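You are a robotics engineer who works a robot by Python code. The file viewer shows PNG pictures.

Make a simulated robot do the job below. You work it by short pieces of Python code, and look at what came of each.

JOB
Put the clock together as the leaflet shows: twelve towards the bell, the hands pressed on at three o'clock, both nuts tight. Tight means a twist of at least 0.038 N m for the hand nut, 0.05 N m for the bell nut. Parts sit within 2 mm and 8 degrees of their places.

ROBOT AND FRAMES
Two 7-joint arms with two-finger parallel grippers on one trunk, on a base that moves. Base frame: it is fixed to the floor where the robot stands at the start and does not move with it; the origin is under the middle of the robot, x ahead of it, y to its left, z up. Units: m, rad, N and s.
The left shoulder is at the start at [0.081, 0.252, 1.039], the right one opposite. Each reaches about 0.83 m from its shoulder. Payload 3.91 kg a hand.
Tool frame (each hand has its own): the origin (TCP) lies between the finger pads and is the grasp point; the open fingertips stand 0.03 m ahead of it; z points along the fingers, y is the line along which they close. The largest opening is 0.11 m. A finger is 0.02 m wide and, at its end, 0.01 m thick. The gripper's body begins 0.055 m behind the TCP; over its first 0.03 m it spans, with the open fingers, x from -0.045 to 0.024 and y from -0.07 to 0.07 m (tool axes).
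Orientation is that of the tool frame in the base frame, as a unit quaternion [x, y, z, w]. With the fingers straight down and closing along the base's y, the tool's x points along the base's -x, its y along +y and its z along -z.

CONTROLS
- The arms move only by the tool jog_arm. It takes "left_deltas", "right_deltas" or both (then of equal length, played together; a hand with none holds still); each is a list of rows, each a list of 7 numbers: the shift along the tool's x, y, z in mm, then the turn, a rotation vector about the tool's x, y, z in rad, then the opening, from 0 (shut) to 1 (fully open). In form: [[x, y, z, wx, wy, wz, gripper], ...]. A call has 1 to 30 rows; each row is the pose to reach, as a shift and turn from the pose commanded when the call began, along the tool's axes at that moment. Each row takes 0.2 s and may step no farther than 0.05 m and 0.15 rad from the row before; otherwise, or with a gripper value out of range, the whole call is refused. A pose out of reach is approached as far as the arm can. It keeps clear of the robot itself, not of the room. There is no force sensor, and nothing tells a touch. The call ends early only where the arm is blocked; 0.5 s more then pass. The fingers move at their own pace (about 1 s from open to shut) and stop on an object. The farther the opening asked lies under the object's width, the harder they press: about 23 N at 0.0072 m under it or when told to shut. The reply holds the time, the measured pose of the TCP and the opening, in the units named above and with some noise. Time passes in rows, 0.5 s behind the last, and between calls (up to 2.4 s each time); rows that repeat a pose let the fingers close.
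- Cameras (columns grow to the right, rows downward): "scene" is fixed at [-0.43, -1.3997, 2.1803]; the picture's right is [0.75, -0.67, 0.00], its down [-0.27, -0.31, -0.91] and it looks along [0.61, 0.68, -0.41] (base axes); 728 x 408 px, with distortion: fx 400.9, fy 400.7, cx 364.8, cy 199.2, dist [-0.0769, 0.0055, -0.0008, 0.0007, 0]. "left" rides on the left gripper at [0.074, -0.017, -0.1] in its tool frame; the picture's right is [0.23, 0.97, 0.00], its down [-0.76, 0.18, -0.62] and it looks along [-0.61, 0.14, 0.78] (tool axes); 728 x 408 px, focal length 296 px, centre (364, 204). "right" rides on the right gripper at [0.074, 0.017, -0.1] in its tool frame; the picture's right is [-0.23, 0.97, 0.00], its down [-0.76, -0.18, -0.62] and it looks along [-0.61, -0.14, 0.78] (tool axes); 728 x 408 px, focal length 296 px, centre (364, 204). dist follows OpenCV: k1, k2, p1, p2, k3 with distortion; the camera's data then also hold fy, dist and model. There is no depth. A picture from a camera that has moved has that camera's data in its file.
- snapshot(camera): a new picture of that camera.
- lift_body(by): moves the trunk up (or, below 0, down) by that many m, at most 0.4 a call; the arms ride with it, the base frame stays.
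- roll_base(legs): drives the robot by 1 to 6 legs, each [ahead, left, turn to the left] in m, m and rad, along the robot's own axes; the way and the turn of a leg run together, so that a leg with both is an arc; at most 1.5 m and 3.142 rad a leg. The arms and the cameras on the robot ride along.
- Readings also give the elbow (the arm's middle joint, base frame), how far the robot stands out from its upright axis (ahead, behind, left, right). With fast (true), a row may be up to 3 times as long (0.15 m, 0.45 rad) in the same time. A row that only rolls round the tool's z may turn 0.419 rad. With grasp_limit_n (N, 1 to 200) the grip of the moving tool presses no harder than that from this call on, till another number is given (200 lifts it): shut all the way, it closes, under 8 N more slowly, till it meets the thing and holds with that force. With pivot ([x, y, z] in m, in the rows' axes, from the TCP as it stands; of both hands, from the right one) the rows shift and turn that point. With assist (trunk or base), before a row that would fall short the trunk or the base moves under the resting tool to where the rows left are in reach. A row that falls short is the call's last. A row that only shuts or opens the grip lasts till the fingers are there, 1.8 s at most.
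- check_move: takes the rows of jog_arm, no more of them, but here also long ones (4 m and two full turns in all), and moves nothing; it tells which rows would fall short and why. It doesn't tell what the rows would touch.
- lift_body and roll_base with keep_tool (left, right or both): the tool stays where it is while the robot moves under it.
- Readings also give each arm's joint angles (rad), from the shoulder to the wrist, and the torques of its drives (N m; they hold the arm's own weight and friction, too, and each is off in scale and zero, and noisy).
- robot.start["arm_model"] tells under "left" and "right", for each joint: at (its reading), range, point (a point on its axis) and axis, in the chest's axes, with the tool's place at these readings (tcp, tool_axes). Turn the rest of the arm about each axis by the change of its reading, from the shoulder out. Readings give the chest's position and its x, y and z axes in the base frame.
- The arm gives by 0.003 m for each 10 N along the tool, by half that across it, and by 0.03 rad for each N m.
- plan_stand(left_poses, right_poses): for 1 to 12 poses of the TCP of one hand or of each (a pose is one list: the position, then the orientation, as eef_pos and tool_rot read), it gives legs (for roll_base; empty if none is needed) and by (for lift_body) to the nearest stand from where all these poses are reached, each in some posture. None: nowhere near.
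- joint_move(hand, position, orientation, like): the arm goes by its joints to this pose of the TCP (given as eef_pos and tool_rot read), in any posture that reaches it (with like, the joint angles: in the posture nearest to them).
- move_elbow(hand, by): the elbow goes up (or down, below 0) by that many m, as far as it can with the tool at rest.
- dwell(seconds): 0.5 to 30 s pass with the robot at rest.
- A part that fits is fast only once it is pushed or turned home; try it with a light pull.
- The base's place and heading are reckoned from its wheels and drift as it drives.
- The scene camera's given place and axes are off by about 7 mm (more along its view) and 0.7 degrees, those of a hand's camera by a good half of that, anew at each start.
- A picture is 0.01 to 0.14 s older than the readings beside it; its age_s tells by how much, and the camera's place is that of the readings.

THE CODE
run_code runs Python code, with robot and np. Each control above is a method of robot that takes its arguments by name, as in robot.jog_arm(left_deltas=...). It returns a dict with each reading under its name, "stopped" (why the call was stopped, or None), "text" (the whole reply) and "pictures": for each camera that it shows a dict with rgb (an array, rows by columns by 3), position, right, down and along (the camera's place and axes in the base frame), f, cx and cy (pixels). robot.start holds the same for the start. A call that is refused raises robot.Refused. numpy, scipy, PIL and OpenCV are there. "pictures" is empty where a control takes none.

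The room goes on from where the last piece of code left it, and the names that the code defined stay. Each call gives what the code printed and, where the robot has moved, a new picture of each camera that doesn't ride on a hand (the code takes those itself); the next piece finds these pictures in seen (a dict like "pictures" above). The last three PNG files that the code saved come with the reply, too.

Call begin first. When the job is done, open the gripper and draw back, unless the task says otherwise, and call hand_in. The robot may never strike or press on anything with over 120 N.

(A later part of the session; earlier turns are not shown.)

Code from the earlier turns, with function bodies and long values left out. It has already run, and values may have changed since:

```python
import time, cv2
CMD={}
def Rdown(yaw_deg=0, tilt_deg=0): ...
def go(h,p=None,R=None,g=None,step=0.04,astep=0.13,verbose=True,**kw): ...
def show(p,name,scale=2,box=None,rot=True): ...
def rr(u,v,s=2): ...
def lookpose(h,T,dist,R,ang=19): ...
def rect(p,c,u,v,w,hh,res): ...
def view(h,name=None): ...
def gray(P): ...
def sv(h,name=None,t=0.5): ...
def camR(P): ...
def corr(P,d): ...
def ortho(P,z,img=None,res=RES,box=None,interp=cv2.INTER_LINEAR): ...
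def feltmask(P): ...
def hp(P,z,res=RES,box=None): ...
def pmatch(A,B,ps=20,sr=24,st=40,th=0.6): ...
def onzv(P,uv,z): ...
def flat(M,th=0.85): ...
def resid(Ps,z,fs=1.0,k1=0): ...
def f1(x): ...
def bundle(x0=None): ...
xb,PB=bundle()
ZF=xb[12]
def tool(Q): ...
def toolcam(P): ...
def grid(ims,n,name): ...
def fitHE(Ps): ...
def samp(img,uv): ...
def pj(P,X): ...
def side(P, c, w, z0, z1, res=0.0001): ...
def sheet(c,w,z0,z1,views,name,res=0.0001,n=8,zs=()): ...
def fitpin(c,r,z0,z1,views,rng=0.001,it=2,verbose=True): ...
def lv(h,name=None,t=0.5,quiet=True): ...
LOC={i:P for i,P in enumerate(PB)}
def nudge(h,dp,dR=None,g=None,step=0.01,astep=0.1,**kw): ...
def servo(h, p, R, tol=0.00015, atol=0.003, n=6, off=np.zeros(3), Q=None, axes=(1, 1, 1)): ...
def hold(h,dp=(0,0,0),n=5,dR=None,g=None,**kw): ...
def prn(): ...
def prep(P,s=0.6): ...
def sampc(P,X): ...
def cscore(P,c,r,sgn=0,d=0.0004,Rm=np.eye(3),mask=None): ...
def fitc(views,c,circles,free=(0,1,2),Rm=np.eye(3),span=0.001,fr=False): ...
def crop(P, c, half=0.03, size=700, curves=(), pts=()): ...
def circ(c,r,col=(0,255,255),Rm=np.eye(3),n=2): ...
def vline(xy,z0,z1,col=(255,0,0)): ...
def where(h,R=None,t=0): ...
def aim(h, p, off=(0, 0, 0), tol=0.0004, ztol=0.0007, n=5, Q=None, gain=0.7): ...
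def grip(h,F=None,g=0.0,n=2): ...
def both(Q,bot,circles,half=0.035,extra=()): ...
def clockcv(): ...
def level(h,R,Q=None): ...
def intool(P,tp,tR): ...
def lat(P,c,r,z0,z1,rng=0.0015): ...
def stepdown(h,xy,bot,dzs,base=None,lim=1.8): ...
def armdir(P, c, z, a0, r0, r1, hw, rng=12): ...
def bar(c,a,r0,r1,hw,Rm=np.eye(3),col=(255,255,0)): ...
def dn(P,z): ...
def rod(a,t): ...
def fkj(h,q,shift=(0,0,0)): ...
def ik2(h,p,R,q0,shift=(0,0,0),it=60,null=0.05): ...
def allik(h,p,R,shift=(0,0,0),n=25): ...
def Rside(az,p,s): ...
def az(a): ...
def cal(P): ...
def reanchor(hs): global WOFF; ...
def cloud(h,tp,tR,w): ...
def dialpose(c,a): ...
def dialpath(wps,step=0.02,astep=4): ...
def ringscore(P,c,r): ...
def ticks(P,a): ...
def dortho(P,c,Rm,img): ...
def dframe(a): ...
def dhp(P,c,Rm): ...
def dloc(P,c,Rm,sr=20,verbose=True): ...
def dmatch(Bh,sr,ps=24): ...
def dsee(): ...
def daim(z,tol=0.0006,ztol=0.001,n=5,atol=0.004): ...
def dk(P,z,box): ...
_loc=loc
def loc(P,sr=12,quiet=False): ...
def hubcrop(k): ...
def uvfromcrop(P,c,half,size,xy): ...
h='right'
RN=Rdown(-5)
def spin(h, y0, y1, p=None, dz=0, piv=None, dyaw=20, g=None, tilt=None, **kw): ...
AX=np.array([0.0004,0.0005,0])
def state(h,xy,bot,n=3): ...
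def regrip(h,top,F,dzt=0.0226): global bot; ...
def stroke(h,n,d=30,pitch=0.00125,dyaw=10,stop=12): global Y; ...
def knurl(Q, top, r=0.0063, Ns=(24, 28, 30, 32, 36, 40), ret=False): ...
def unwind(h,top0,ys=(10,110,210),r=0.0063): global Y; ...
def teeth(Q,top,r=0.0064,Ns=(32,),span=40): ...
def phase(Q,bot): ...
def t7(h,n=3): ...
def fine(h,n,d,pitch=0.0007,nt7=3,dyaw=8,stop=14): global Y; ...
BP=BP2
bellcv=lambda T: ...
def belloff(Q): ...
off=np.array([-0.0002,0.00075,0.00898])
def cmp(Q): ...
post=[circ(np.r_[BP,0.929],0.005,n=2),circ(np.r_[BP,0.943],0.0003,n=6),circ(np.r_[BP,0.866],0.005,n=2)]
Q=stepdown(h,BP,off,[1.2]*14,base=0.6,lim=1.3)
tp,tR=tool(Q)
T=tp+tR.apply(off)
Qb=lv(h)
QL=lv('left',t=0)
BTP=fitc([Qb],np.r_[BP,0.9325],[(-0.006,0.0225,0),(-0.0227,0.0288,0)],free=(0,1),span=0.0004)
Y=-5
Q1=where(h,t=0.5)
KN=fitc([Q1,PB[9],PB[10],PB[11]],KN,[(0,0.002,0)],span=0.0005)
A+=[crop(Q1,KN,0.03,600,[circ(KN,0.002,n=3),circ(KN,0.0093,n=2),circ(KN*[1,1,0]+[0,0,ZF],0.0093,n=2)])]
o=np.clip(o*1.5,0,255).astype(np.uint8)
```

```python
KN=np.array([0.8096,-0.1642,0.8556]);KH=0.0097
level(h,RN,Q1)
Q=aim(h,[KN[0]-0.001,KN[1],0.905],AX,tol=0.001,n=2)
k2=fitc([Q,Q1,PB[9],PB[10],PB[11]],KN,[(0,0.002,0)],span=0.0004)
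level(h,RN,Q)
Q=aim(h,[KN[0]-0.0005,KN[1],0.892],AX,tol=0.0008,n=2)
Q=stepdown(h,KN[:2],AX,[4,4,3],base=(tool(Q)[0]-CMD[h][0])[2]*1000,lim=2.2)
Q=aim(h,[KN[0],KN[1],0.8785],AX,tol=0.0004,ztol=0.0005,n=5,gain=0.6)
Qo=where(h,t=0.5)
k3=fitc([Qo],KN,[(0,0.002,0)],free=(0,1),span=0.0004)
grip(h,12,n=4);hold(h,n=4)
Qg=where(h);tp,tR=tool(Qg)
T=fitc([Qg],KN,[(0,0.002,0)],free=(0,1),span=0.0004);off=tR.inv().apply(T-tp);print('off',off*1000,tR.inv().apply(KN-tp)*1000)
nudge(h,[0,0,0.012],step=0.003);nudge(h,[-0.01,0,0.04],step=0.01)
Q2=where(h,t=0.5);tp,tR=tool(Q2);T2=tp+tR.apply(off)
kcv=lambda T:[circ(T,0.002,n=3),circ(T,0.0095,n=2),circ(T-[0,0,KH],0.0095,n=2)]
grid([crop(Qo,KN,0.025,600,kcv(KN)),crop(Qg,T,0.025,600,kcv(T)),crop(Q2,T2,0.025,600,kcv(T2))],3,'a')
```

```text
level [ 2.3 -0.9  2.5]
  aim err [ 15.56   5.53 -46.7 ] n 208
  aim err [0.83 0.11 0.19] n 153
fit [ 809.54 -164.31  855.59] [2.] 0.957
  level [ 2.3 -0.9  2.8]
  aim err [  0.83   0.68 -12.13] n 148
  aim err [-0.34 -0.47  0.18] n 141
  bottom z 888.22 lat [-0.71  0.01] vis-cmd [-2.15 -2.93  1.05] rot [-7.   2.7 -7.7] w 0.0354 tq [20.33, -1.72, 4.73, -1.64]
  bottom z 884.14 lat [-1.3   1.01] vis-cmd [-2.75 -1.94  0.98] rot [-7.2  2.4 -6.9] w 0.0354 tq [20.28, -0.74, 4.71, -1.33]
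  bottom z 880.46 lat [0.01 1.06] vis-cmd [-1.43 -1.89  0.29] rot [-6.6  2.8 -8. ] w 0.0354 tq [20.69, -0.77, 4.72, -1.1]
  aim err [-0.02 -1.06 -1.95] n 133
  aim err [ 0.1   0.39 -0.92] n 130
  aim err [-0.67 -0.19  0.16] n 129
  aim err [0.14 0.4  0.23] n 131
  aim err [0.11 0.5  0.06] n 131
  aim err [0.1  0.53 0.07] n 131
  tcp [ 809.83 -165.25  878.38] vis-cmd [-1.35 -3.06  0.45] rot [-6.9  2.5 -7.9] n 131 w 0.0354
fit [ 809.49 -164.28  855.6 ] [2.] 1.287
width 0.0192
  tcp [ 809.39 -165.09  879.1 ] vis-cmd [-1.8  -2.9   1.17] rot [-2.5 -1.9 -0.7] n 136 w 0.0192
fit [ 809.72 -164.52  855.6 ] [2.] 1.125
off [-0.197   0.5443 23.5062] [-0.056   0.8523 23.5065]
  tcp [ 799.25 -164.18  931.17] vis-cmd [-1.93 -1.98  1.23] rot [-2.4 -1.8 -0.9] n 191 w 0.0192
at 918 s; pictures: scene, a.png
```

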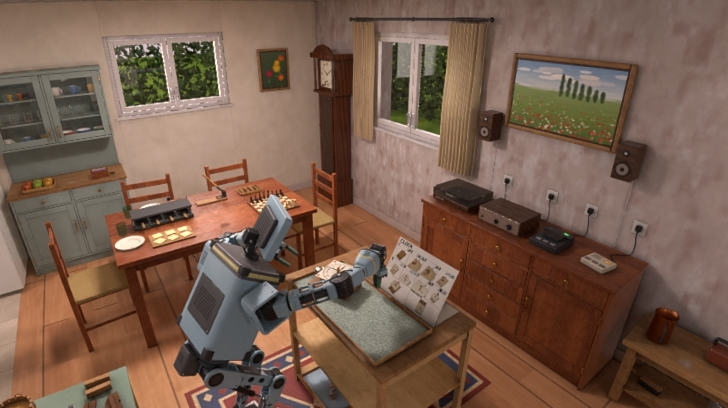

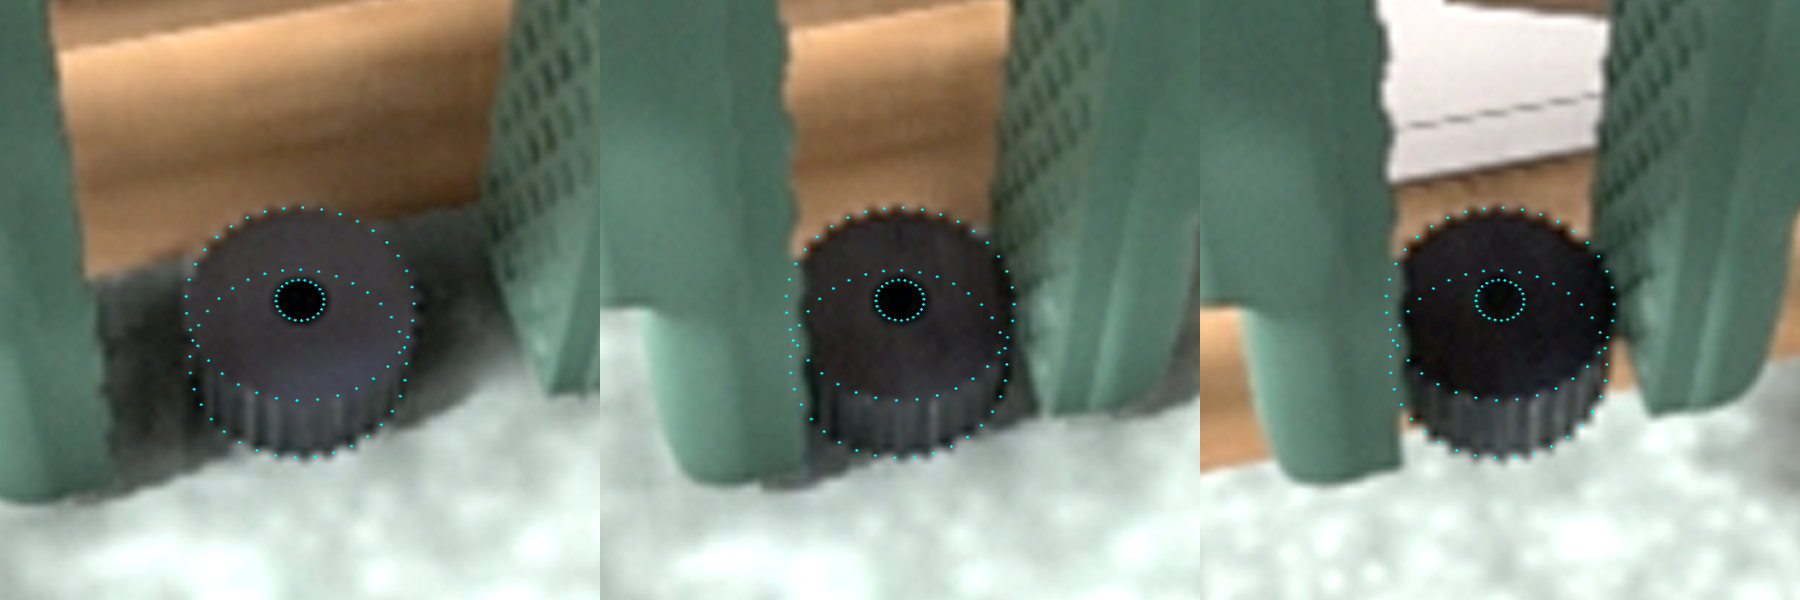

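```python
off=np.array([-0.00015,0.00055,0.0235]);NH=KH;bot=off+[0,0,NH]
go(h,[0.77,-0.17,1.0],step=0.025,verbose=False);go(h,[0.68,-0.15,1.04],step=0.03,verbose=False)
spin(h,Y,110);Y=110
go(h,[0.60,-0.02,1.04],step=0.03,verbose=False);go(h,[BP[0],BP[1],1.035],step=0.03,verbose=False)
spin(h,Y,220);Y=220
go(h,[BP[0]+0.001,BP[1]+0.001,0.995],step=0.015)
Q=where(h,Rdown(Y),t=0.5);level(h,Rdown(Y),Q)
Q=aim(h,[*BP,0.957],bot,tol=0.0006,n=3,gain=0.6)
Qa=where(h,Rdown(Y),t=0.5)
stud=[circ(np.r_[BP,z],0.002,n=3) for z in (0.9325,0.939)]+[circ(np.r_[BP,0.943],0.0003,n=6)]
QL=both(Qa,bot,[(0,0.0095),(NH,0.0095)],half=0.035,extra=stud+[circ(np.r_[BP,0.9265],0.0225)]);show(Qa,'b')
```

```text
right pos [0.6535 0.144  0.9952] err mm [-1.3108 -1.4904  0.2   ] rot err [-0.0026  0.0025 -0.0029] w 0.0191 q [2.409, 0.255, -1.438, 1.477, 1.791, -1.78, -2.567]
  tcp [651.8  143.25 995.4 ] vis-cmd [-3.01 -2.25  0.4 ] rot [ 2.1 -1.6 -2.5] n 362 w 0.0191
  level [-2.1  1.6  2.5]
  aim err [ 1.1   0.92 -5.3 ] n 363
  aim err [-0.29  0.64 -0.46] n 346
  aim err [-0.37  0.68 -0.49] n 347
  aim err [-0.21 -0.77 -0.53] n 335
  tcp [653.78 145.71 990.65] vis-cmd [-1.74 -1.49  1.52] rot [ 2.2 -1.8  6.3] n 336 w 0.0191
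at 932 s; pictures: scene, a.png, b.png
```

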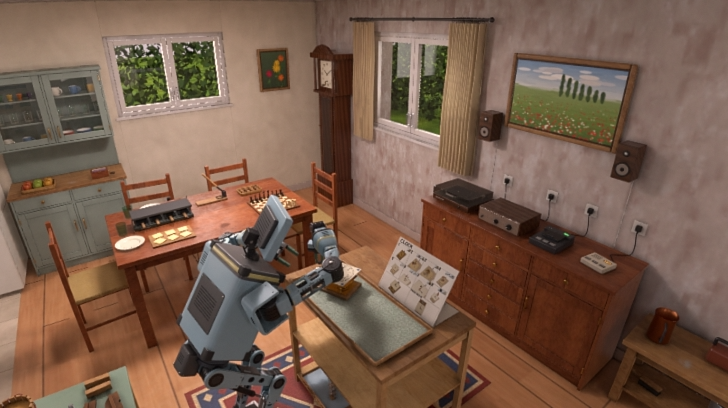

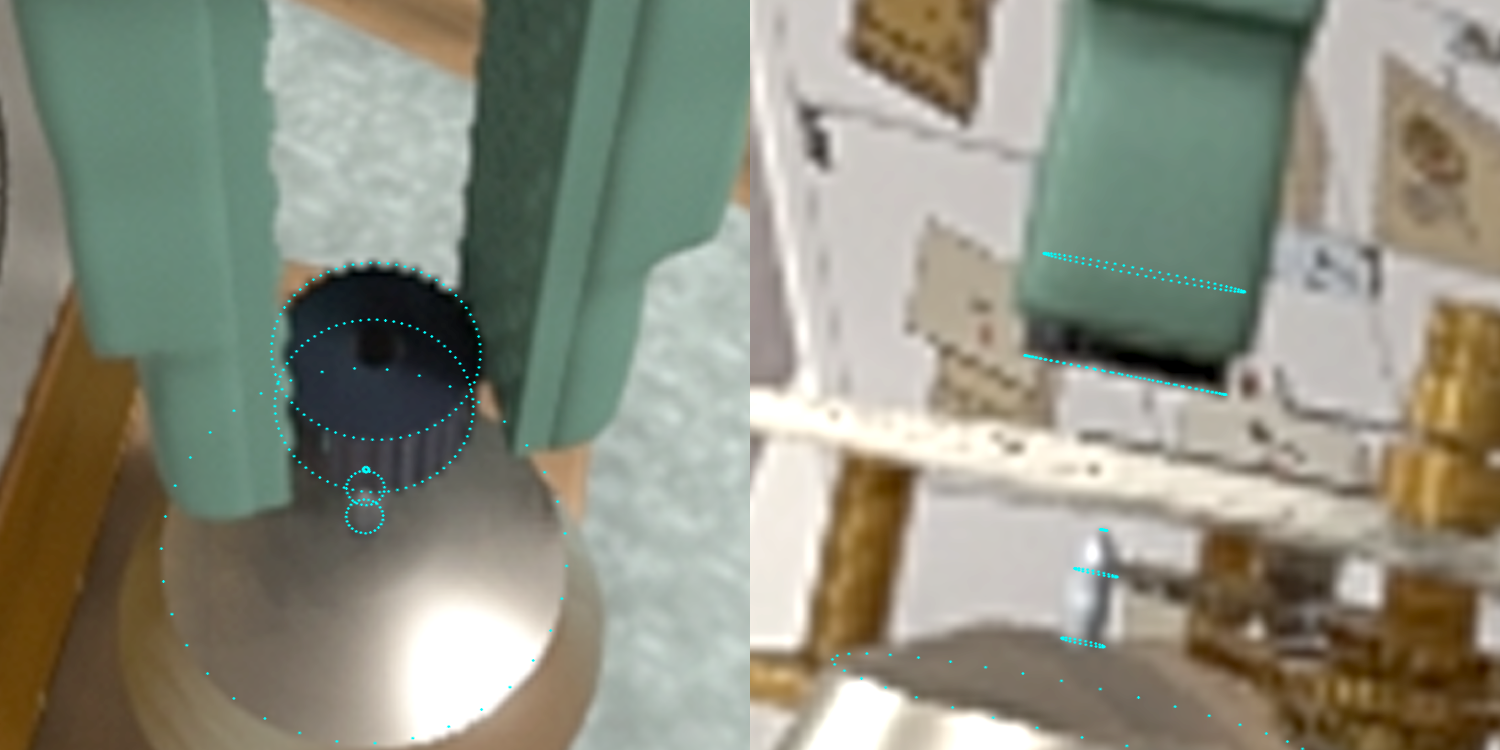

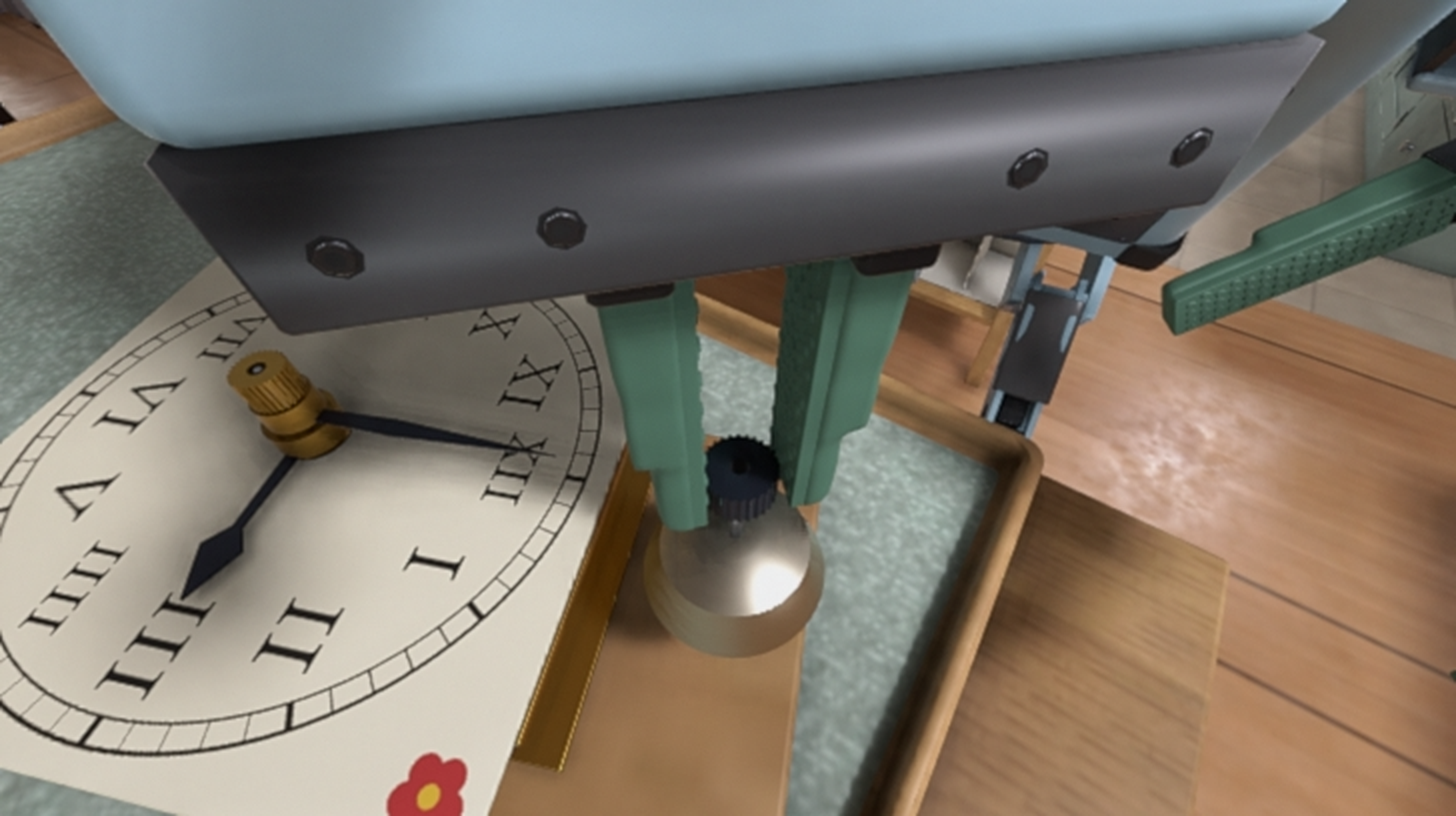

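```python
loc_dial=loc
def loc(P,sr=12,quiet=False): return _loc(P,sr,quiet)
Q=aim(h,[*BP,0.9455],bot,tol=0.0004,n=6,gain=0.55)
base=(tool(Q)[0]-CMD[h][0])[2]*1000;print('base',base)
Q=stepdown(h,BP,bot,[1.0]*13,base=max(base,0.8),lim=1.3)
QL=both(Q,bot,[(0,0.0095),(NH,0.0095)],half=0.03,extra=stud)
```

```text
aim err [ -0.26  -0.78 -11.94] n 340
  aim err [0.09 0.23 0.72] n 319
  aim err [-0.05  0.34  0.54] n 316
base 0.5691598471170289
  bottom z 943.89 lat [ 0.02 -0.28] vis-cmd [-1.76 -1.9   0.5 ] rot [-0.2 -1.1 -1.3] w 0.0191 tq [18.13, 1.12, 6.32, -0.77]
  bottom z 943.78 lat [ 0.03 -0.37] vis-cmd [-1.73 -2.    1.39] rot [ 0.1 -0.6 -1.5] w 0.0191 tq [18.35, 1.1, 6.47, -0.91]
  bottom z 942.30 lat [ 0.08 -0.29] vis-cmd [-1.68 -1.92  0.91] rot [ 0.2 -0.8 -1.5] w 0.0191 tq [17.93, 1.13, 6.3, -0.76]
  bottom z 941.04 lat [ 0.11 -0.26] vis-cmd [-1.65 -1.89  0.65] rot [ 0.3 -0.5 -1.5] w 0.0191 tq [18.04, 1.04, 6.45, -0.79]
  bottom z 940.12 lat [ 0.04 -0.24] vis-cmd [-1.73 -1.87  0.73] rot [ 0.3 -0.7 -1.3] w 0.0191 tq [18.23, 1.24, 6.32, -0.69]
  bottom z 938.94 lat [ 0.11 -0.25] vis-cmd [-1.64 -1.89  0.55] rot [ 0.4 -0.4 -1.5] w 0.0191 tq [18.92, 0.44, 6.76, -1.12]
  bottom z 938.95 lat [-0.26 -0.22] vis-cmd [-2.02 -1.86  1.57] rot [ 0.4 -0.7 -1.1] w 0.0191 tq [18.47, 1.3, 6.63, -0.94]
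  bottom z 937.02 lat [0.16 0.15] vis-cmd [-1.6  -1.49  0.63] rot [ 0.3 -0.6 -1.3] w 0.0191 tq [17.91, 1.17, 6.32, -0.79]
  bottom z 937.00 lat [ 0.18 -0.02] vis-cmd [-1.58 -1.66  1.61] rot [ 0.5 -0.5 -1.5] w 0.0191 tq [18.34, 1.09, 6.4, -1.03]
  bottom z 935.68 lat [0.02 0.06] vis-cmd [-1.75 -1.57  1.29] rot [ 0.1 -0.9 -1.5] w 0.0192 tq [17.58, 0.89, 5.87, -0.98]
  bottom z 935.62 lat [0.03 0.04] vis-cmd [-1.76 -1.58  2.23] rot [ 0.  -1.4 -1.6] w 0.0191 tq [17.21, 0.52, 5.49, -0.85]
  resistance
at 940 s; pictures: scene, a.png
```

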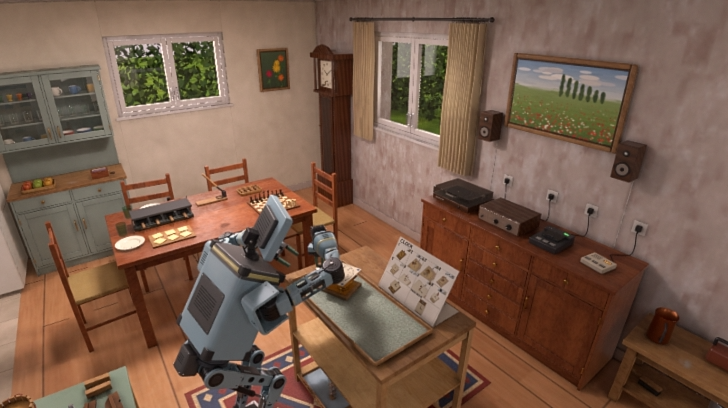

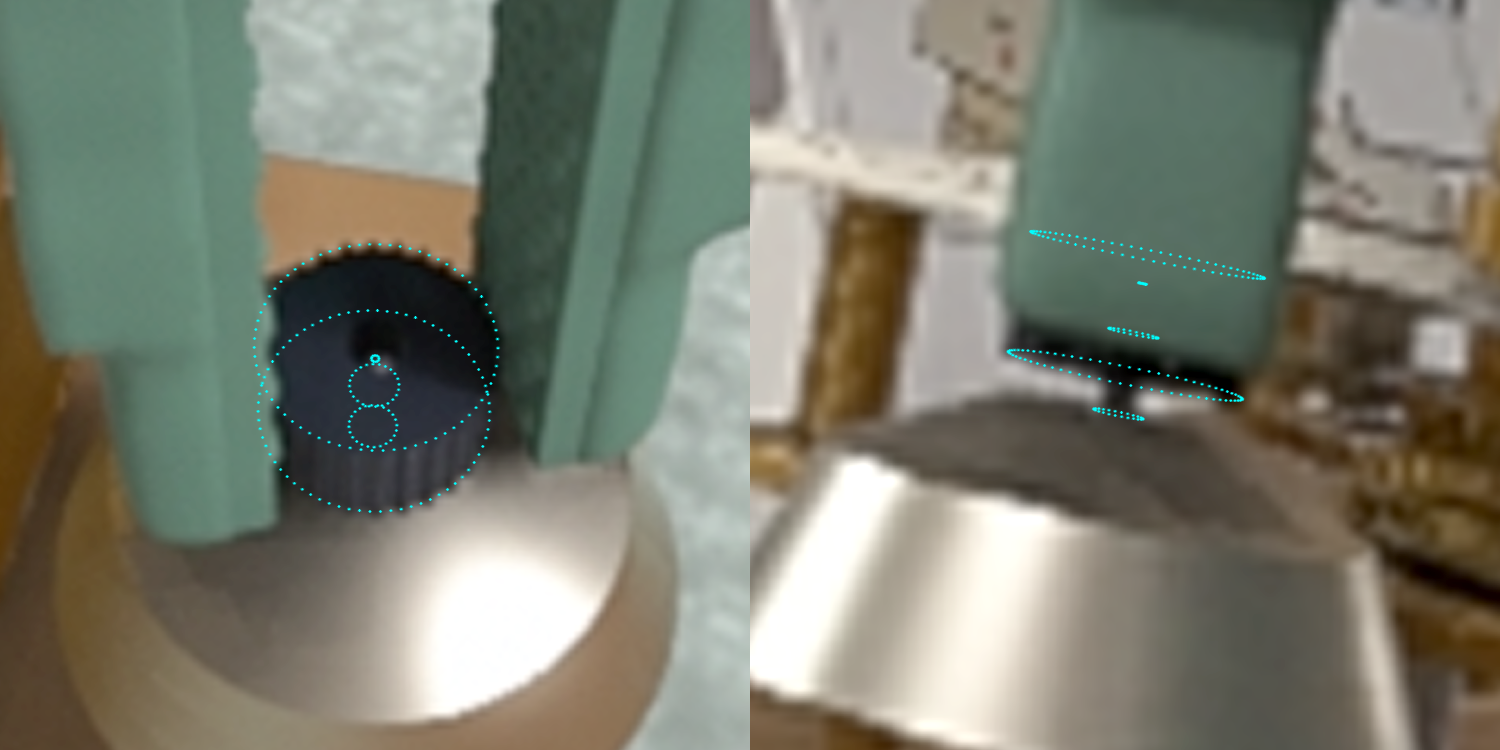

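```python
NC=BP.copy()
hold(h,[0,0,0.0004],n=1);grip(h,8,n=2)
Q,b,vc=state(h,NC,bot,n=1)
Q=stroke(h,4,30,pitch=0.0,stop=16)
Q=stroke(h,6,30,pitch=0.0007,stop=16)
QL=both(Q,bot,[(0,0.0095),(NH,0.0095)],half=0.03)
```

```text
width 0.0194
Y 220 z 935.66 lat [-0.    0.05] vc [-1.82 -1.56  1.87] rot [-0.3 -2.5 -1.6] w 0.0194 tq [17.08, 0.75, 5.5] t7 0.040(1) q7 -2.573 312 756
Y 190 z 935.44 lat [0.04 0.09] vc [-1.34 -1.57  1.65] rot [ 2.7  2.2 -2.8] w 0.0194 tq [17.04, 0.71, 5.49] t7 0.030(1) q7 -2.051 95 757
Y 160 z 935.28 lat [-0.   -0.04] vc [-1.05 -1.6   1.48] rot [-3.3  3.6 -4.5] w 0.0195 tq [17.61, 0.21, 5.57] t7 0.060(1) q7 -1.536 74 758
Y 130 z 935.20 lat [0.1  0.17] vc [-0.97 -1.6   1.42] rot [-3.9 -2.6 -2. ] w 0.0194 tq [16.94, -0.92, 5.5] t7 0.050(1) q7 -1.012 173 759
Y 100 z 935.13 lat [0.17 0.26] vc [-0.67 -1.66  1.34] rot [-8.4  2.7 -6. ] w 0.0194 tq [17.77, -0.52, 6.03] t7 0.030(1) q7 -0.492 277 760
Y 70 z 935.03 lat [0.2  0.26] vc [-0.83 -2.14  1.29] rot [-1.8  0.  -2.6] w 0.0194 tq [18.12, 0.26, 6.4] t7 -0.010(1) q7 0.014 343 761
Y 40 z 934.94 lat [0.2  0.23] vc [-0.97 -2.36  1.26] rot [-2.   2.7 -4.4] w 0.0194 tq [18.15, 1.0, 6.29] t7 0.050(1) q7 0.531 169 762
Y 10 z 934.85 lat [0.24 0.15] vc [-1.08 -2.47  1.24] rot [-2.5  6.9 -4.6] w 0.0194 tq [18.39, 0.76, 6.01] t7 0.040(1) q7 1.035 227 763
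Y -20 z 934.73 lat [0.3  0.12] vc [-1.39 -2.49  1.17] rot [ 0.3  4.1 -0.8] w 0.0194 tq [17.14, 0.43, 5.39] t7 0.050(1) q7 1.538 233 764
Y -50 z 934.64 lat [ 0.25 -0.03] vc [-1.69 -2.33  1.14] rot [-2.3  2.3 -6.3] w 0.0194 tq [16.8, 1.68, 4.93] t7 0.050(1) q7 2.037 190 765
Y -80 z 934.56 lat [ 0.12 -0.07] vc [-1.83 -2.27  1.12] rot [ 3.3  3.6 -4.3] w 0.0194 tq [16.65, 2.01, 3.51] t7 0.050(1) q7 2.527 160 766
at 950 s; pictures: scene, a.png
```

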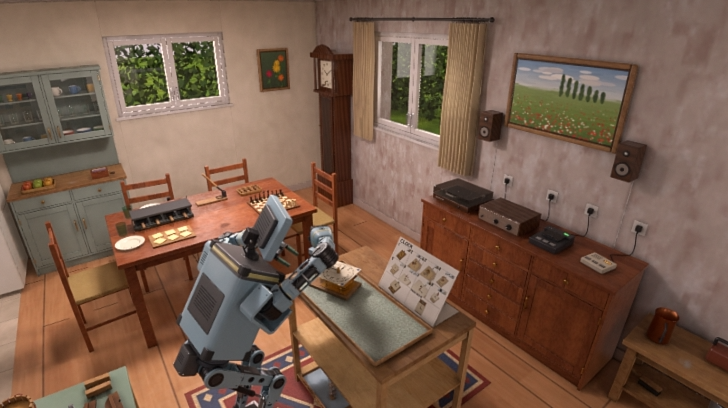

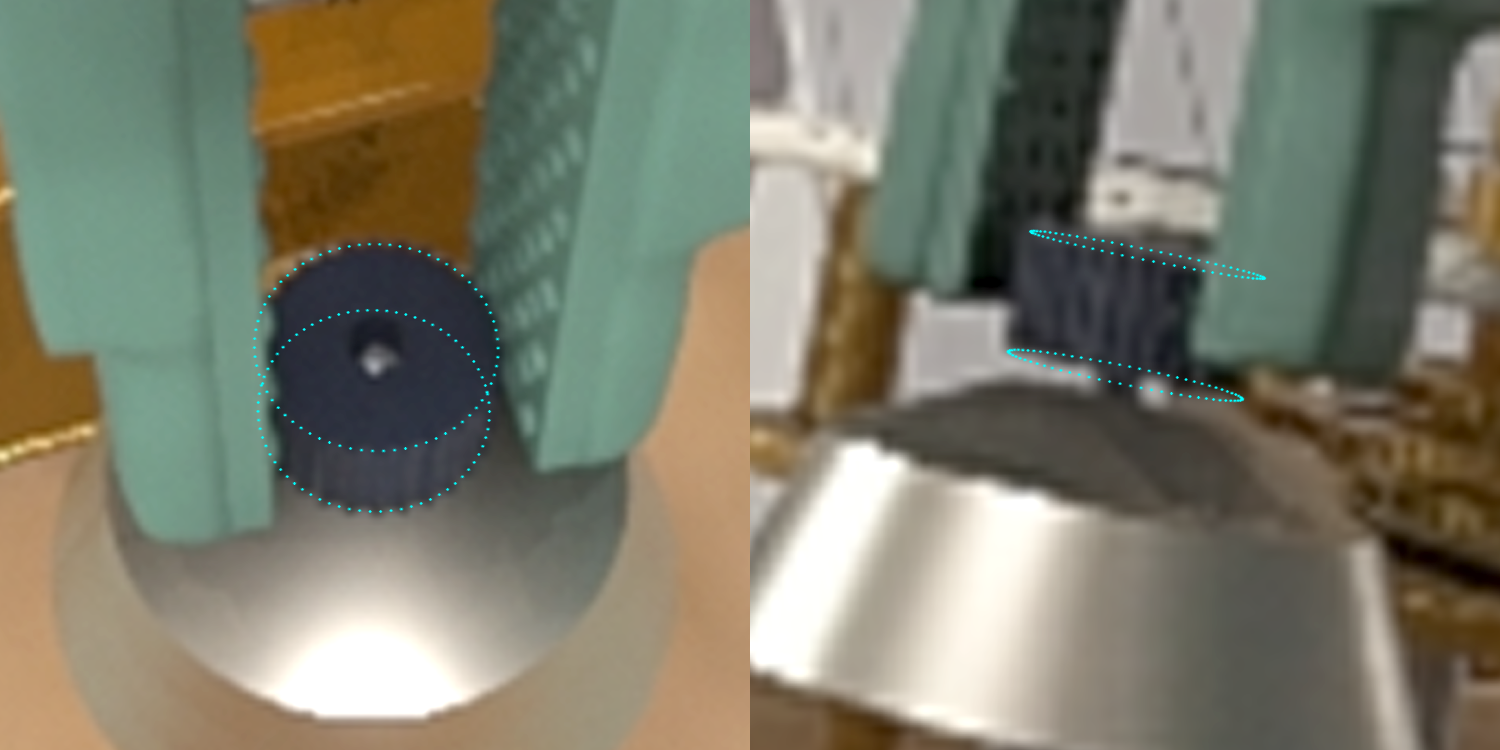

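```python
GOPEN=0.28
nt,vs=unwind(h,np.r_[BP,0.9443],ys=(0,80,150,220),r=0.0094)
for P in vs:
    tp,tR=tool(P);k=teeth(P,nt,r=0.0094,Ns=range(24,44,2),span=60);print(np.round((tp-nt)*1000,1),' '.join('%d:%.3f/%4.0f'%(N,abs(v),np.degrees(np.angle(v))) for N,v in k.items()))
NC=nt[:2].copy()
Q=regrip(h,nt,8,dzt=0.0229)
Q,b,vc=state(h,NC,bot,n=1)
Q=stroke(h,5,58,pitch=0.001,stop=16)
QL=both(Q,bot,[(0,0.0095),(NH,0.0095)],half=0.03)
```

```text
width 0.0313
fit [653.93 144.52 944.32] [9.59] 0.757
[ 0.3 -1.  22.4] 24:0.014/-176 26:0.015/  94 28:0.039/ -73 30:0.036/ 100 32:0.012/ -91 34:0.005/ -92 36:0.007/  72 38:0.002/-145 40:0.001/ -54 42:0.001/  -1
[ 1.  -0.9 23. ] 24:0.049/  -1 26:0.094/ -23 28:0.118/ -48 30:0.088/ -74 32:0.033/ -98 34:0.006/-105 36:0.006/-136 38:0.006/-162 40:0.002/ -91 42:0.004/ -74
[ 0.9  0.3 23.5] 24:0.020/-157 26:0.019/  -5 28:0.012/ 134 30:0.007/-130 32:0.010/ -11 34:0.009/ 139 36:0.005/ -57 38:0.002/ 158 40:0.002/  -3 42:0.001/ 155
[-0.1  0.9 23. ] 24:0.031/  94 26:0.067/   2 28:0.079/ -96 30:0.061/ 162 32:0.028/  58 34:0.003/ -88 36:0.008/  75 38:0.008/   7 40:0.005/ -57 42:0.001/ -68
[-0.6 -0.2 22.3] 24:0.028/ 174 26:0.086/-126 28:0.120/ -78 30:0.102/ -31 32:0.051/  16 34:0.011/  78 36:0.006/-115 38:0.006/ -54 40:0.003/   7 42:0.000/  71
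  aim err [-0.03  0.2   0.7 ] n 353
  aim err [-0.03 -0.25  0.23] n 353
width 0.0194
bot [ 0.2   0.61 32.43]
Y 220 z 934.59 lat [-0.01  0.06] vc [-1.85 -1.86 -0.03] rot [ 0.9  2.3 -4.7] w 0.0194 tq [18.21, 0.52, 6.38] t7 0.040(1) q7 -2.571 310 776
Y 162 z 934.30 lat [0.13 0.01] vc [-1.2  -1.64 -0.17] rot [ 1.8  1.2 -6.4] w 0.0194 tq [18.85, 0.98, 6.48] t7 0.050(1) q7 -1.559 80 777
Y 104 z 934.48 lat [0.14 0.2 ] vc [-0.7  -1.57  0.17] rot [-3.8 -0.8 -4.5] w 0.0193 tq [18.4, 1.09, 6.25] t7 0.060(1) q7 -0.559 263 778
Y 46 z 934.82 lat [0.64 0.73] vc [-0.05 -1.64  0.68] rot [-4.2  2.8 -5.8] w 0.0192 tq [18.0, 1.43, 6.06] t7 0.060(1) q7 0.428 177 779
Y -12 z 934.76 lat [0.76 0.02] vc [-0.46 -2.76  0.78] rot [-2.6  2.3 -6.2] w 0.0192 tq [18.1, 1.1, 5.72] t7 0.050(1) q7 1.407 132 780
Y -70 z 934.62 lat [ 0.28 -0.53] vc [-1.5  -3.15  0.79] rot [-0.1  2.5 -6.8] w 0.0192 tq [16.76, 0.88, 4.8] t7 0.050(1) q7 2.377 158 781
at 967 s; pictures: scene, a.png
```

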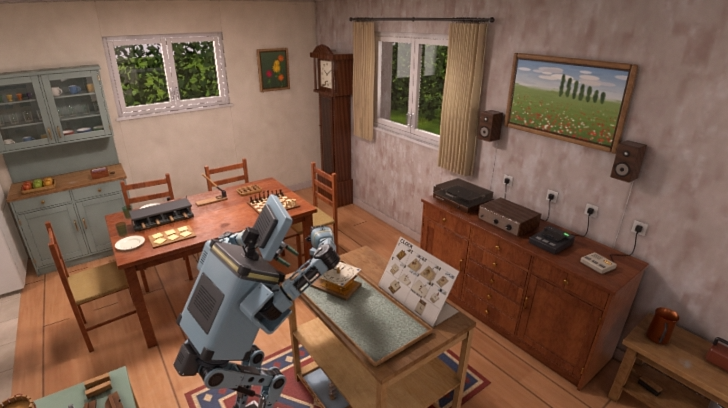

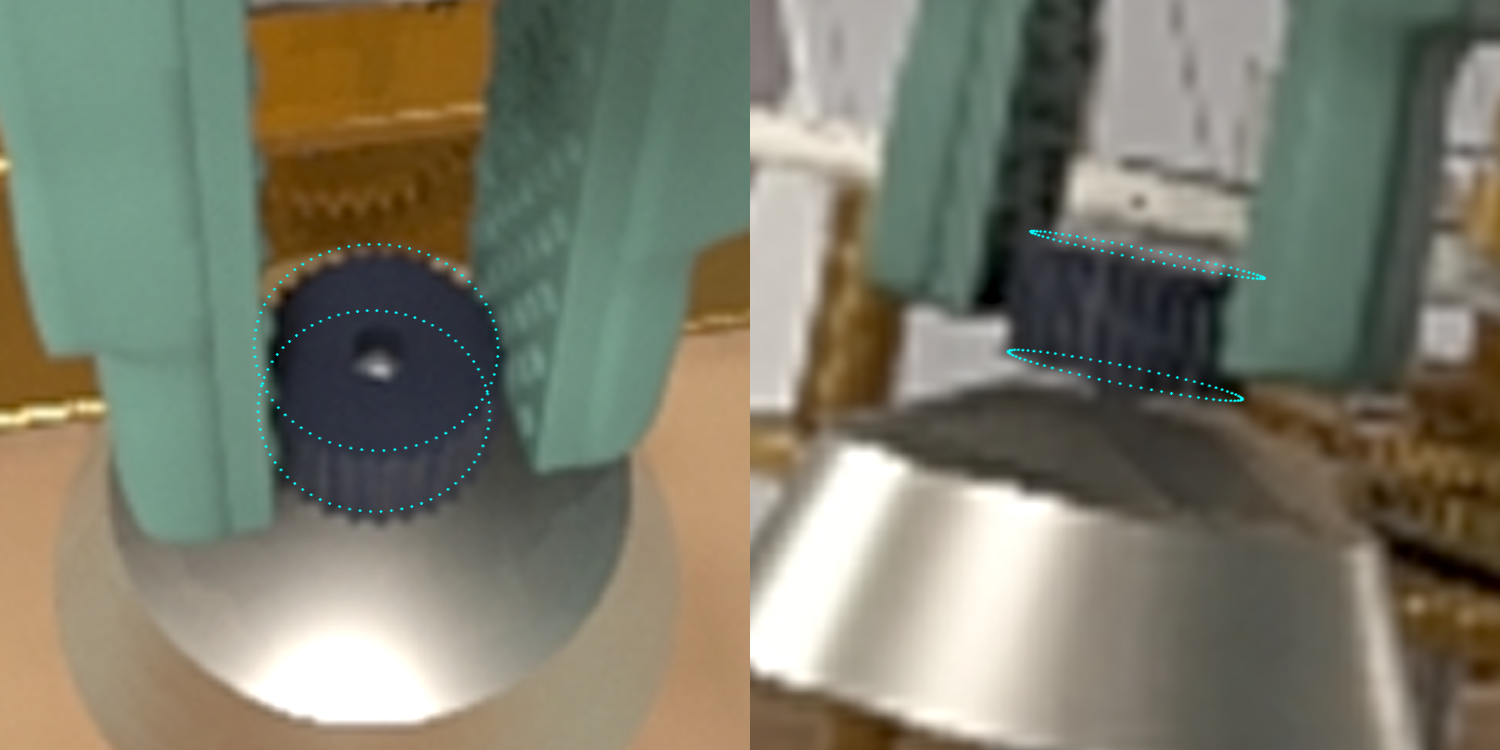

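```python
NR=0.0095
for i in list(range(756,767))+list(range(776,782)): print(i,np.round(phase(LOC[i],bot if i>770 else np.array([-0.00015,0.00055,0.0332])),3))
nt0=nt.copy()
nt,vs=unwind(h,np.r_[NC,0.9437],ys=(0,106,150,220),r=0.0095)
for P in vs:
    v=teeth(P,nt,r=0.0095,Ns=(28,),span=55)[28];print('amp %.3f phase %.1f'%(abs(v),np.degrees(np.angle(v))/28))
print(fitc(vs,nt,[(0,0.002,0)],span=0.0003))
grid([crop(P,nt-[0,0,0.004],0.022,500,kcv(nt)) for P in vs],3,'a')
```

```text
756 [0.122 2.525 0.746]
757 [ 0.124 -1.655  0.922]
758 [ 0.112 -5.157  1.799]
759 [ 0.045 -3.66  -5.415]
760 [ 0.039  3.785 -6.313]
761 [ 0.032  0.067 -5.943]
762 [0.105 2.31  0.692]
763 [ 0.097 -1.902  0.775]
764 [ 0.113 -5.412  1.335]
765 [0.103 2.123 0.614]
766 [ 0.058 -2.336  0.326]
776 [ 0.142 -2.816 -4.419]
777 [ 0.118  3.333 -4.458]
778 [0.025 2.753 1.424]
779 [ 0.126 -4.004  1.313]
780 [0.106 3.515 2.572]
781 [ 0.08  -4.102  1.558]
width 0.0305
fit [653.9  144.59 943.79] [9.55] 0.742
amp 0.076 phase -3.8
amp 0.094 phase -3.7
amp 0.006 phase 0.1
amp 0.070 phase -4.3
amp 0.115 phase -4.5
fit [653.98 144.79 944.07] [2.] 0.854
[0.654  0.1448 0.9441]
at 973 s; pictures: scene, a.png
```

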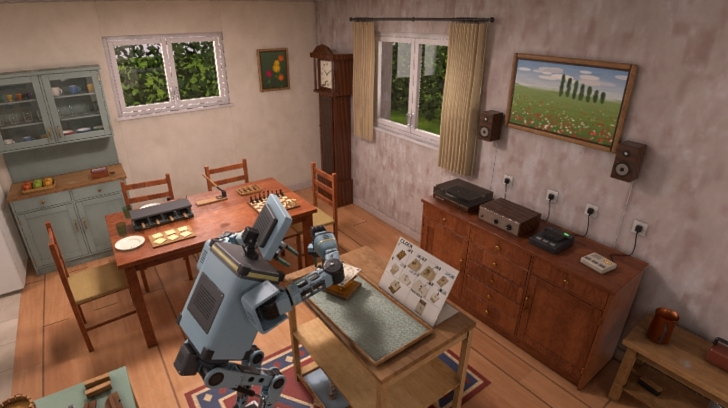

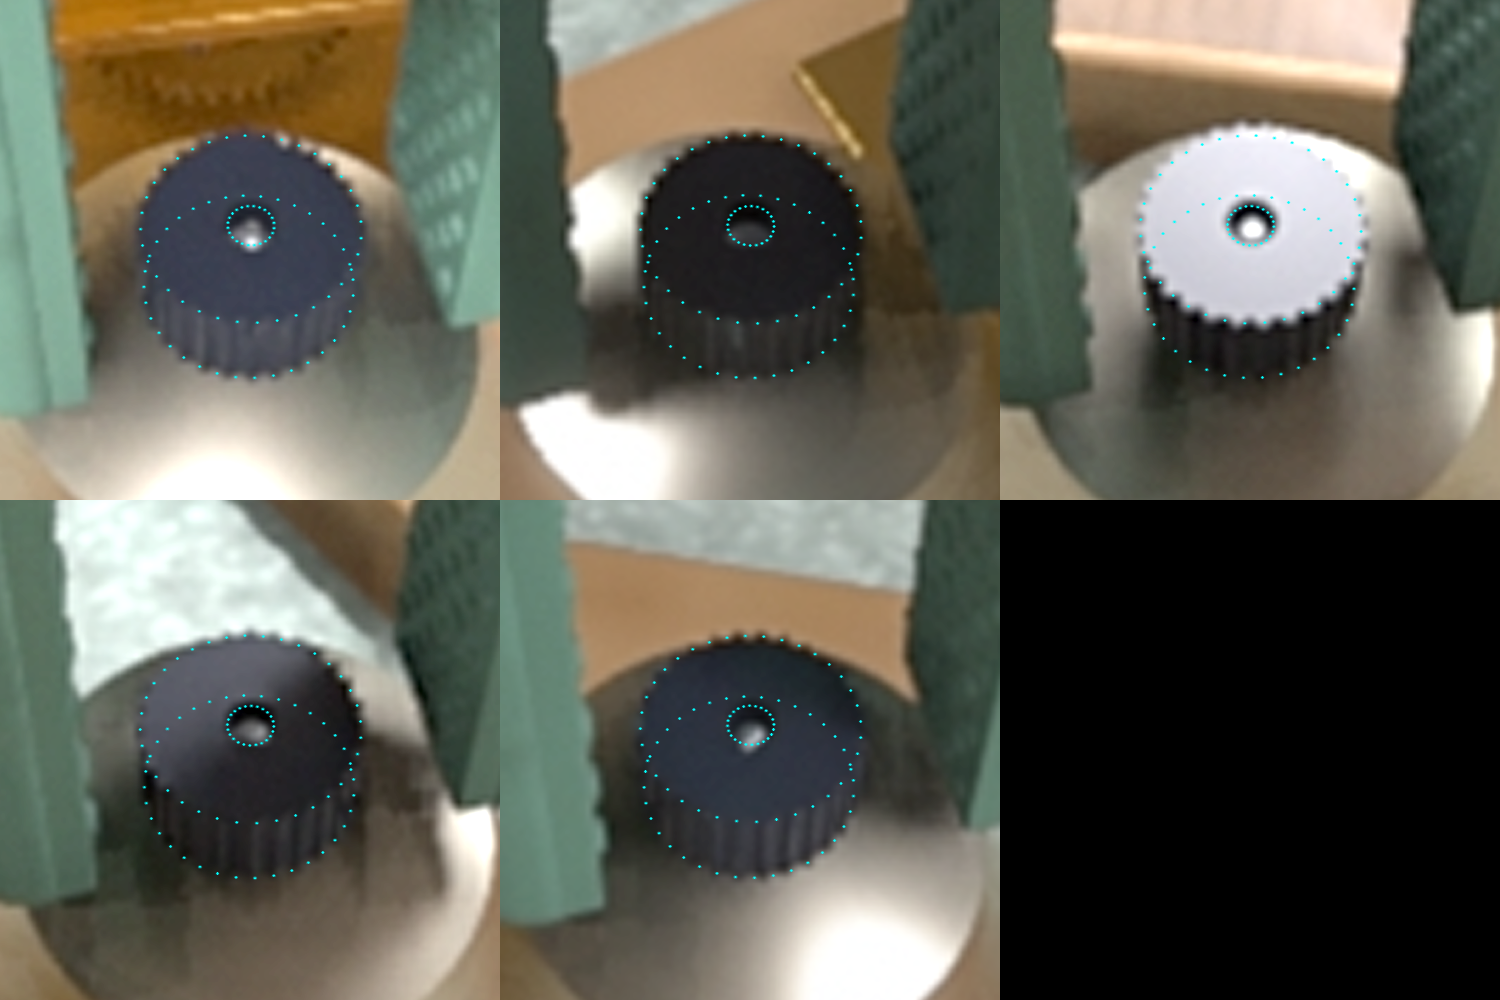

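```python
NC=nt[:2].copy()
Q=regrip(h,nt,8,dzt=0.0229)
Q,b,vc=state(h,NC,bot,n=1);print(phase(Q,bot))
Q=fine(h,6,48,pitch=0.0007,nt7=1,dyaw=10,stop=16)
nt,vs=unwind(h,np.r_[NC,nt[2]-0.00056],ys=(0,106,150,220),r=0.0095)
```

```text
aim err [-0.06 -1.14  0.17] n 344
  aim err [-0.24  0.28  0.12] n 350
width 0.0191
bot [ 0.53  0.52 32.54]
Y 220 z 933.91 lat [-0.02  0.07] vc [-1.97 -1.35  0.1 ] rot [-0.2  4.5 -4.5] w 0.0191 tq [18.34, 0.78, 6.36] t7 0.050(1) q7 -2.566 312 791
(np.float64(0.12985979735477066), np.float64(-4.486297826838109), np.float64(-6.100014538382781))
Y 172 z 933.57 lat [-0.08  0.31] vc [-1.84 -0.62 -0.15] rot [ 1.1  1.6 -7.7] w 0.0192 tq [18.24, 0.48, 6.25] t7 0.060(1) q7 -1.731 98 792
      teeth amp 0.136 map -3.2 tool 4.8
Y 124 z 933.61 lat [0.06 0.25] vc [-1.23 -0.52 -0.02] rot [ 0.7 -1.9 -6.1] w 0.0191 tq [18.18, 1.03, 6.14] t7 -0.040(1) q7 -0.899 211 793
      teeth amp 0.023 map -5.8 tool -1.3
Y 76 z 933.54 lat [0.17 0.28] vc [-0.44 -0.67 -0.  ] rot [-4.2  3.5 -4.6] w 0.0191 tq [18.25, 2.37, 5.95] t7 0.060(1) q7 -0.079 343 794
      teeth amp 0.008 map 4.8 tool 5.8
Y 28 z 933.36 lat [0.18 0.07] vc [-0.43 -1.71 -0.08] rot [ 2.6  0.8 -9.9] w 0.0191 tq [17.98, 1.9, 5.8] t7 0.080(1) q7 0.749 227 795
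      teeth amp 0.121 map -5.0 tool 5.7
Y -20 z 933.29 lat [ 0.11 -0.03] vc [-0.71 -2.24 -0.07] rot [ 1.6  6.5 -3.1] w 0.0192 tq [18.01, 2.15, 5.3] t7 0.060(1) q7 1.559 227 796
      teeth amp 0.132 map -0.3 tool -6.3
Y -68 z 933.21 lat [ 0.02 -0.05] vc [-1.52 -2.29 -0.05] rot [ 2.3  2.7 -1. ] w 0.0191 tq [17.83, 1.05, 5.45] t7 0.070(1) q7 2.367 159 797
      teeth amp 0.099 map 3.0 tool 6.3
width 0.0303
fit [653.86 144.6  943.26] [9.55] 0.738
at 990 s; pictures: scene
```

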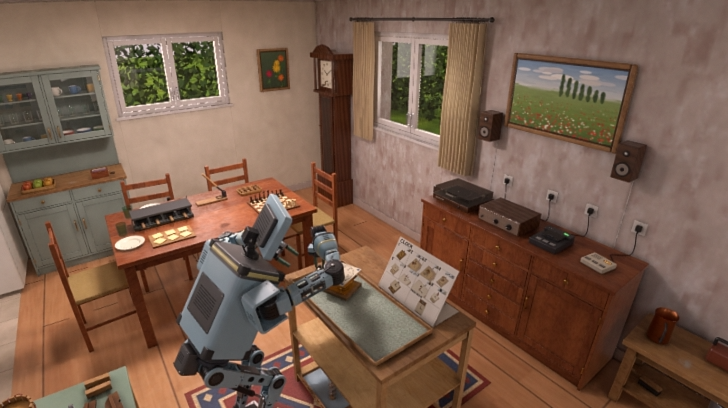

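```python
Q=regrip(h,nt,8,dzt=0.0229)
Q,b,vc=state(h,NC,bot,n=1);print(phase(Q,bot))
Q=fine(h,14,20,pitch=0.0007,nt7=2,dyaw=10,stop=16)
QL=both(Q,bot,[(0,0.0095),(NH,0.0095)],half=0.03)
```

```text
aim err [-0.03  0.5   0.17] n 359
width 0.0192
bot [ 0.79  0.5  31.92]
Y 220 z 933.48 lat [-0.05  0.08] vc [-2.27 -1.55 -0.4 ] rot [ 0.8  1.7 -0.6] w 0.0192 tq [18.31, 0.73, 6.47] t7 0.030(1) q7 -2.566 309 805
(np.float64(0.10349461309347882), np.float64(2.3648585252198915), np.float64(0.5287816557608199))
Y 200 z 933.83 lat [-0.06  0.04] vc [-2.36 -1.27 -0.02] rot [ 0.9 -0.9 -5.4] w 0.0192 tq [18.25, 1.09, 6.33] t7 0.020(2) q7 -2.213 118 806
      teeth amp 0.107 map -5.0 tool 0.6
Y 180 z 934.17 lat [-0.13 -0.25] vc [-2.23 -1.14  0.36] rot [-2.9  1.2 -7.9] w 0.0193 tq [19.13, 0.57, 7.02] t7 0.025(2) q7 -1.868 97 807
      teeth amp 0.077 map 1.0 tool 1.0
Y 160 z 933.81 lat [-0.01 -0.18] vc [-1.77 -0.99  0.05] rot [ 1.9  5.1 -5.7] w 0.0193 tq [18.79, 1.85, 6.39] t7 0.030(2) q7 -1.522 74 808
      teeth amp 0.077 map 6.2 tool 0.3
Y 140 z 934.05 lat [0.5  0.06] vc [-1.01 -0.53  0.32] rot [ 0.1  4.2 -5.9] w 0.0193 tq [18.01, 0.41, 6.08] t7 0.000(2) q7 -1.175 92 809
      teeth amp 0.041 map -4.8 tool -3.5
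Y 120 z 934.08 lat [ 0.33 -0.02] vc [-0.94 -0.59  0.39] rot [1.  1.7 0.5] w 0.0193 tq [18.03, 0.73, 6.44] t7 0.040(2) q7 -0.834 215 810
      teeth amp 0.042 map -4.1 tool 4.0
Y 100 z 934.06 lat [ 0.25 -0.04] vc [-0.73 -0.68  0.41] rot [ 0.9  1.  -3.9] w 0.0193 tq [17.99, 0.68, 6.39] t7 0.035(2) q7 -0.483 274 811
      teeth amp 0.023 map -4.6 tool -2.0
Y 80 z 934.05 lat [ 0.19 -0.08] vc [-0.56 -0.86  0.44] rot [-0.4 -0.8 -7.7] w 0.0193 tq [17.71, 1.32, 6.1] t7 0.015(2) q7 -0.134 335 812
      teeth amp 0.011 map 0.6 tool -2.3
Y 60 z 933.64 lat [-0.04 -0.33] vc [-0.46 -1.31  0.07] rot [-2.   3.7 -3.5] w 0.0187 tq [18.2, 1.82, 5.95] t7 -0.025(2) q7 0.201 309 813
      teeth amp 0.059 map -5.5 tool -1.5
Y 40 z 933.51 lat [-0.13 -0.24] vc [-0.49 -1.6  -0.03] rot [ 0.3  2.4 -4. ] w 0.0187 tq [17.74, 1.26, 6.45] t7 0.025(2) q7 0.552 168 814
      teeth amp 0.091 map -0.0 tool -1.6
Y 20 z 933.56 lat [-0.22 -0.23] vc [-0.58 -1.94  0.07] rot [ 0.9  2.5 -3.5] w 0.0187 tq [19.29, 1.31, 7.02] t7 0.000(2) q7 0.888 226 815
      teeth amp 0.094 map 5.2 tool -2.2
Y 0 z 933.52 lat [-0.28 -0.02] vc [-0.77 -2.    0.06] rot [ 0.   2.3 -5.6] w 0.0187 tq [18.97, 1.55, 7.27] t7 0.015(2) q7 1.23 397 816
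      teeth amp 0.100 map -1.2 tool -1.3
Y -20 z 933.49 lat [-0.26  0.1 ] vc [-0.96 -2.15  0.07] rot [ 1.2  2.6 -2.8] w 0.0187 tq [18.88, 1.47, 7.09] t7 0.020(2) q7 1.571 228 817
      teeth amp 0.110 map 4.9 tool -1.1
Y -40 z 933.48 lat [-0.25  0.2 ] vc [-1.21 -2.24  0.09] rot [ 2.4  3.3 -6.9] w 0.0187 tq [18.84, 1.74, 7.02] t7 0.015(2) q7 1.908 239 818
      teeth amp 0.115 map -2.7 tool -1.3
Y -60 z 933.47 lat [-0.17  0.31] vc [-1.45 -2.22  0.13] rot [ 3.8  3.6 -6.8] w 0.0187 tq [19.95, 2.24, 7.53] t7 0.020(2) q7 2.243 167 819
      teeth amp 0.088 map 3.2 tool -1.1
at 1010 s; pictures: scene, a.png
```

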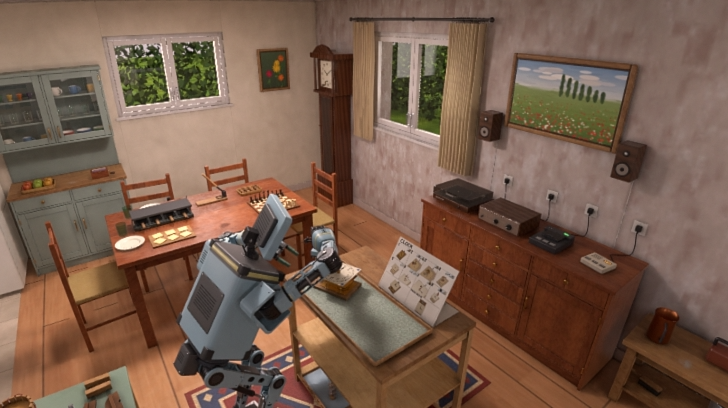

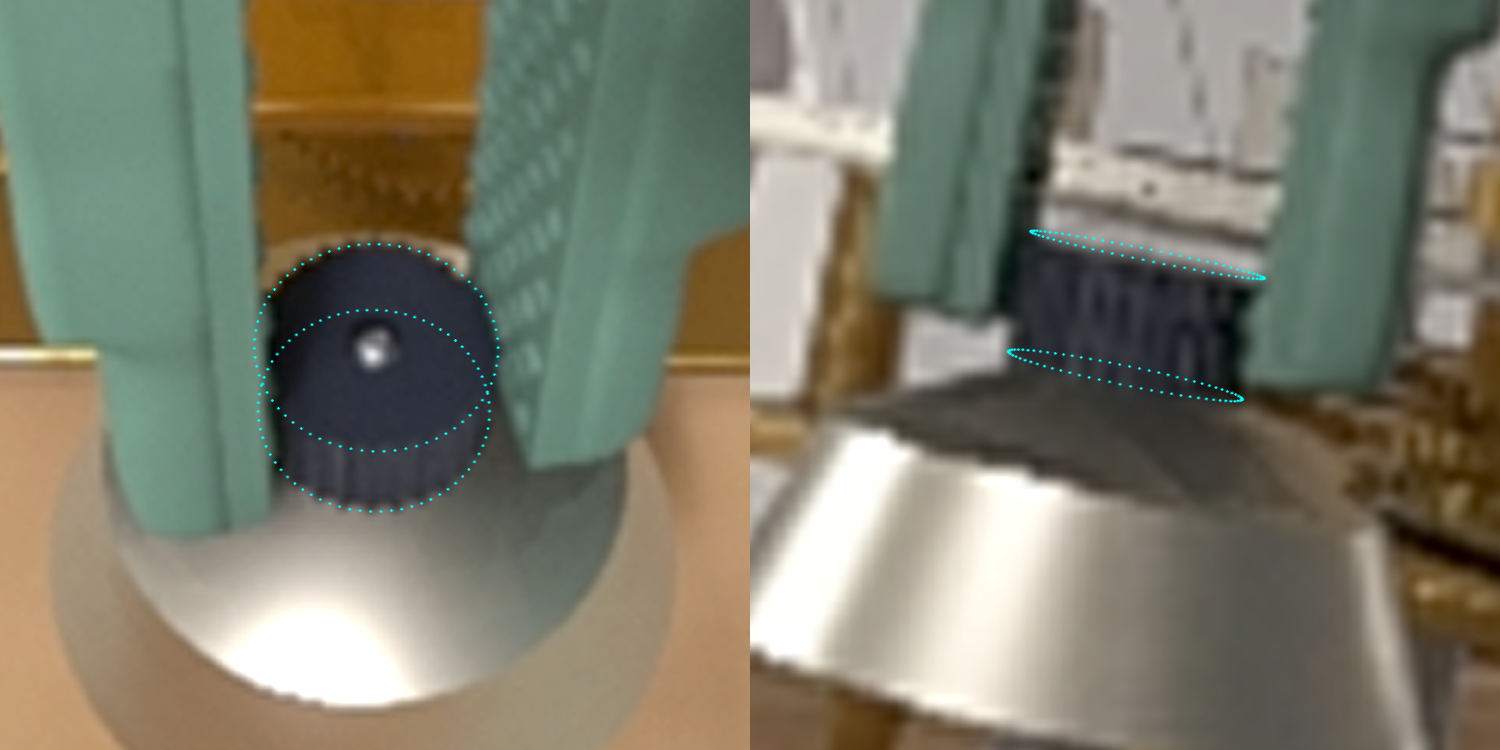

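```python
nt,vs=unwind(h,np.r_[NC,nt[2]-0.0005],ys=(0,106,150,220),r=0.0095)
bl=fitc(vs,np.r_[NC,0.9325],[(-0.006,0.0225,0),(-0.0227,0.0288,0)],span=0.0004)
grid([crop(P,nt-[0,0,0.012],0.035,500,kcv(nt)+bellcv(bl)[1:]) for P in vs],3,'a')
```

```text
width 0.0311
fit [653.95 144.54 942.7 ] [9.59] 0.712
fit [654.52 144.79 932.04] [22.5 28.8] 0.484
at 1017 s; pictures: scene, a.png
```

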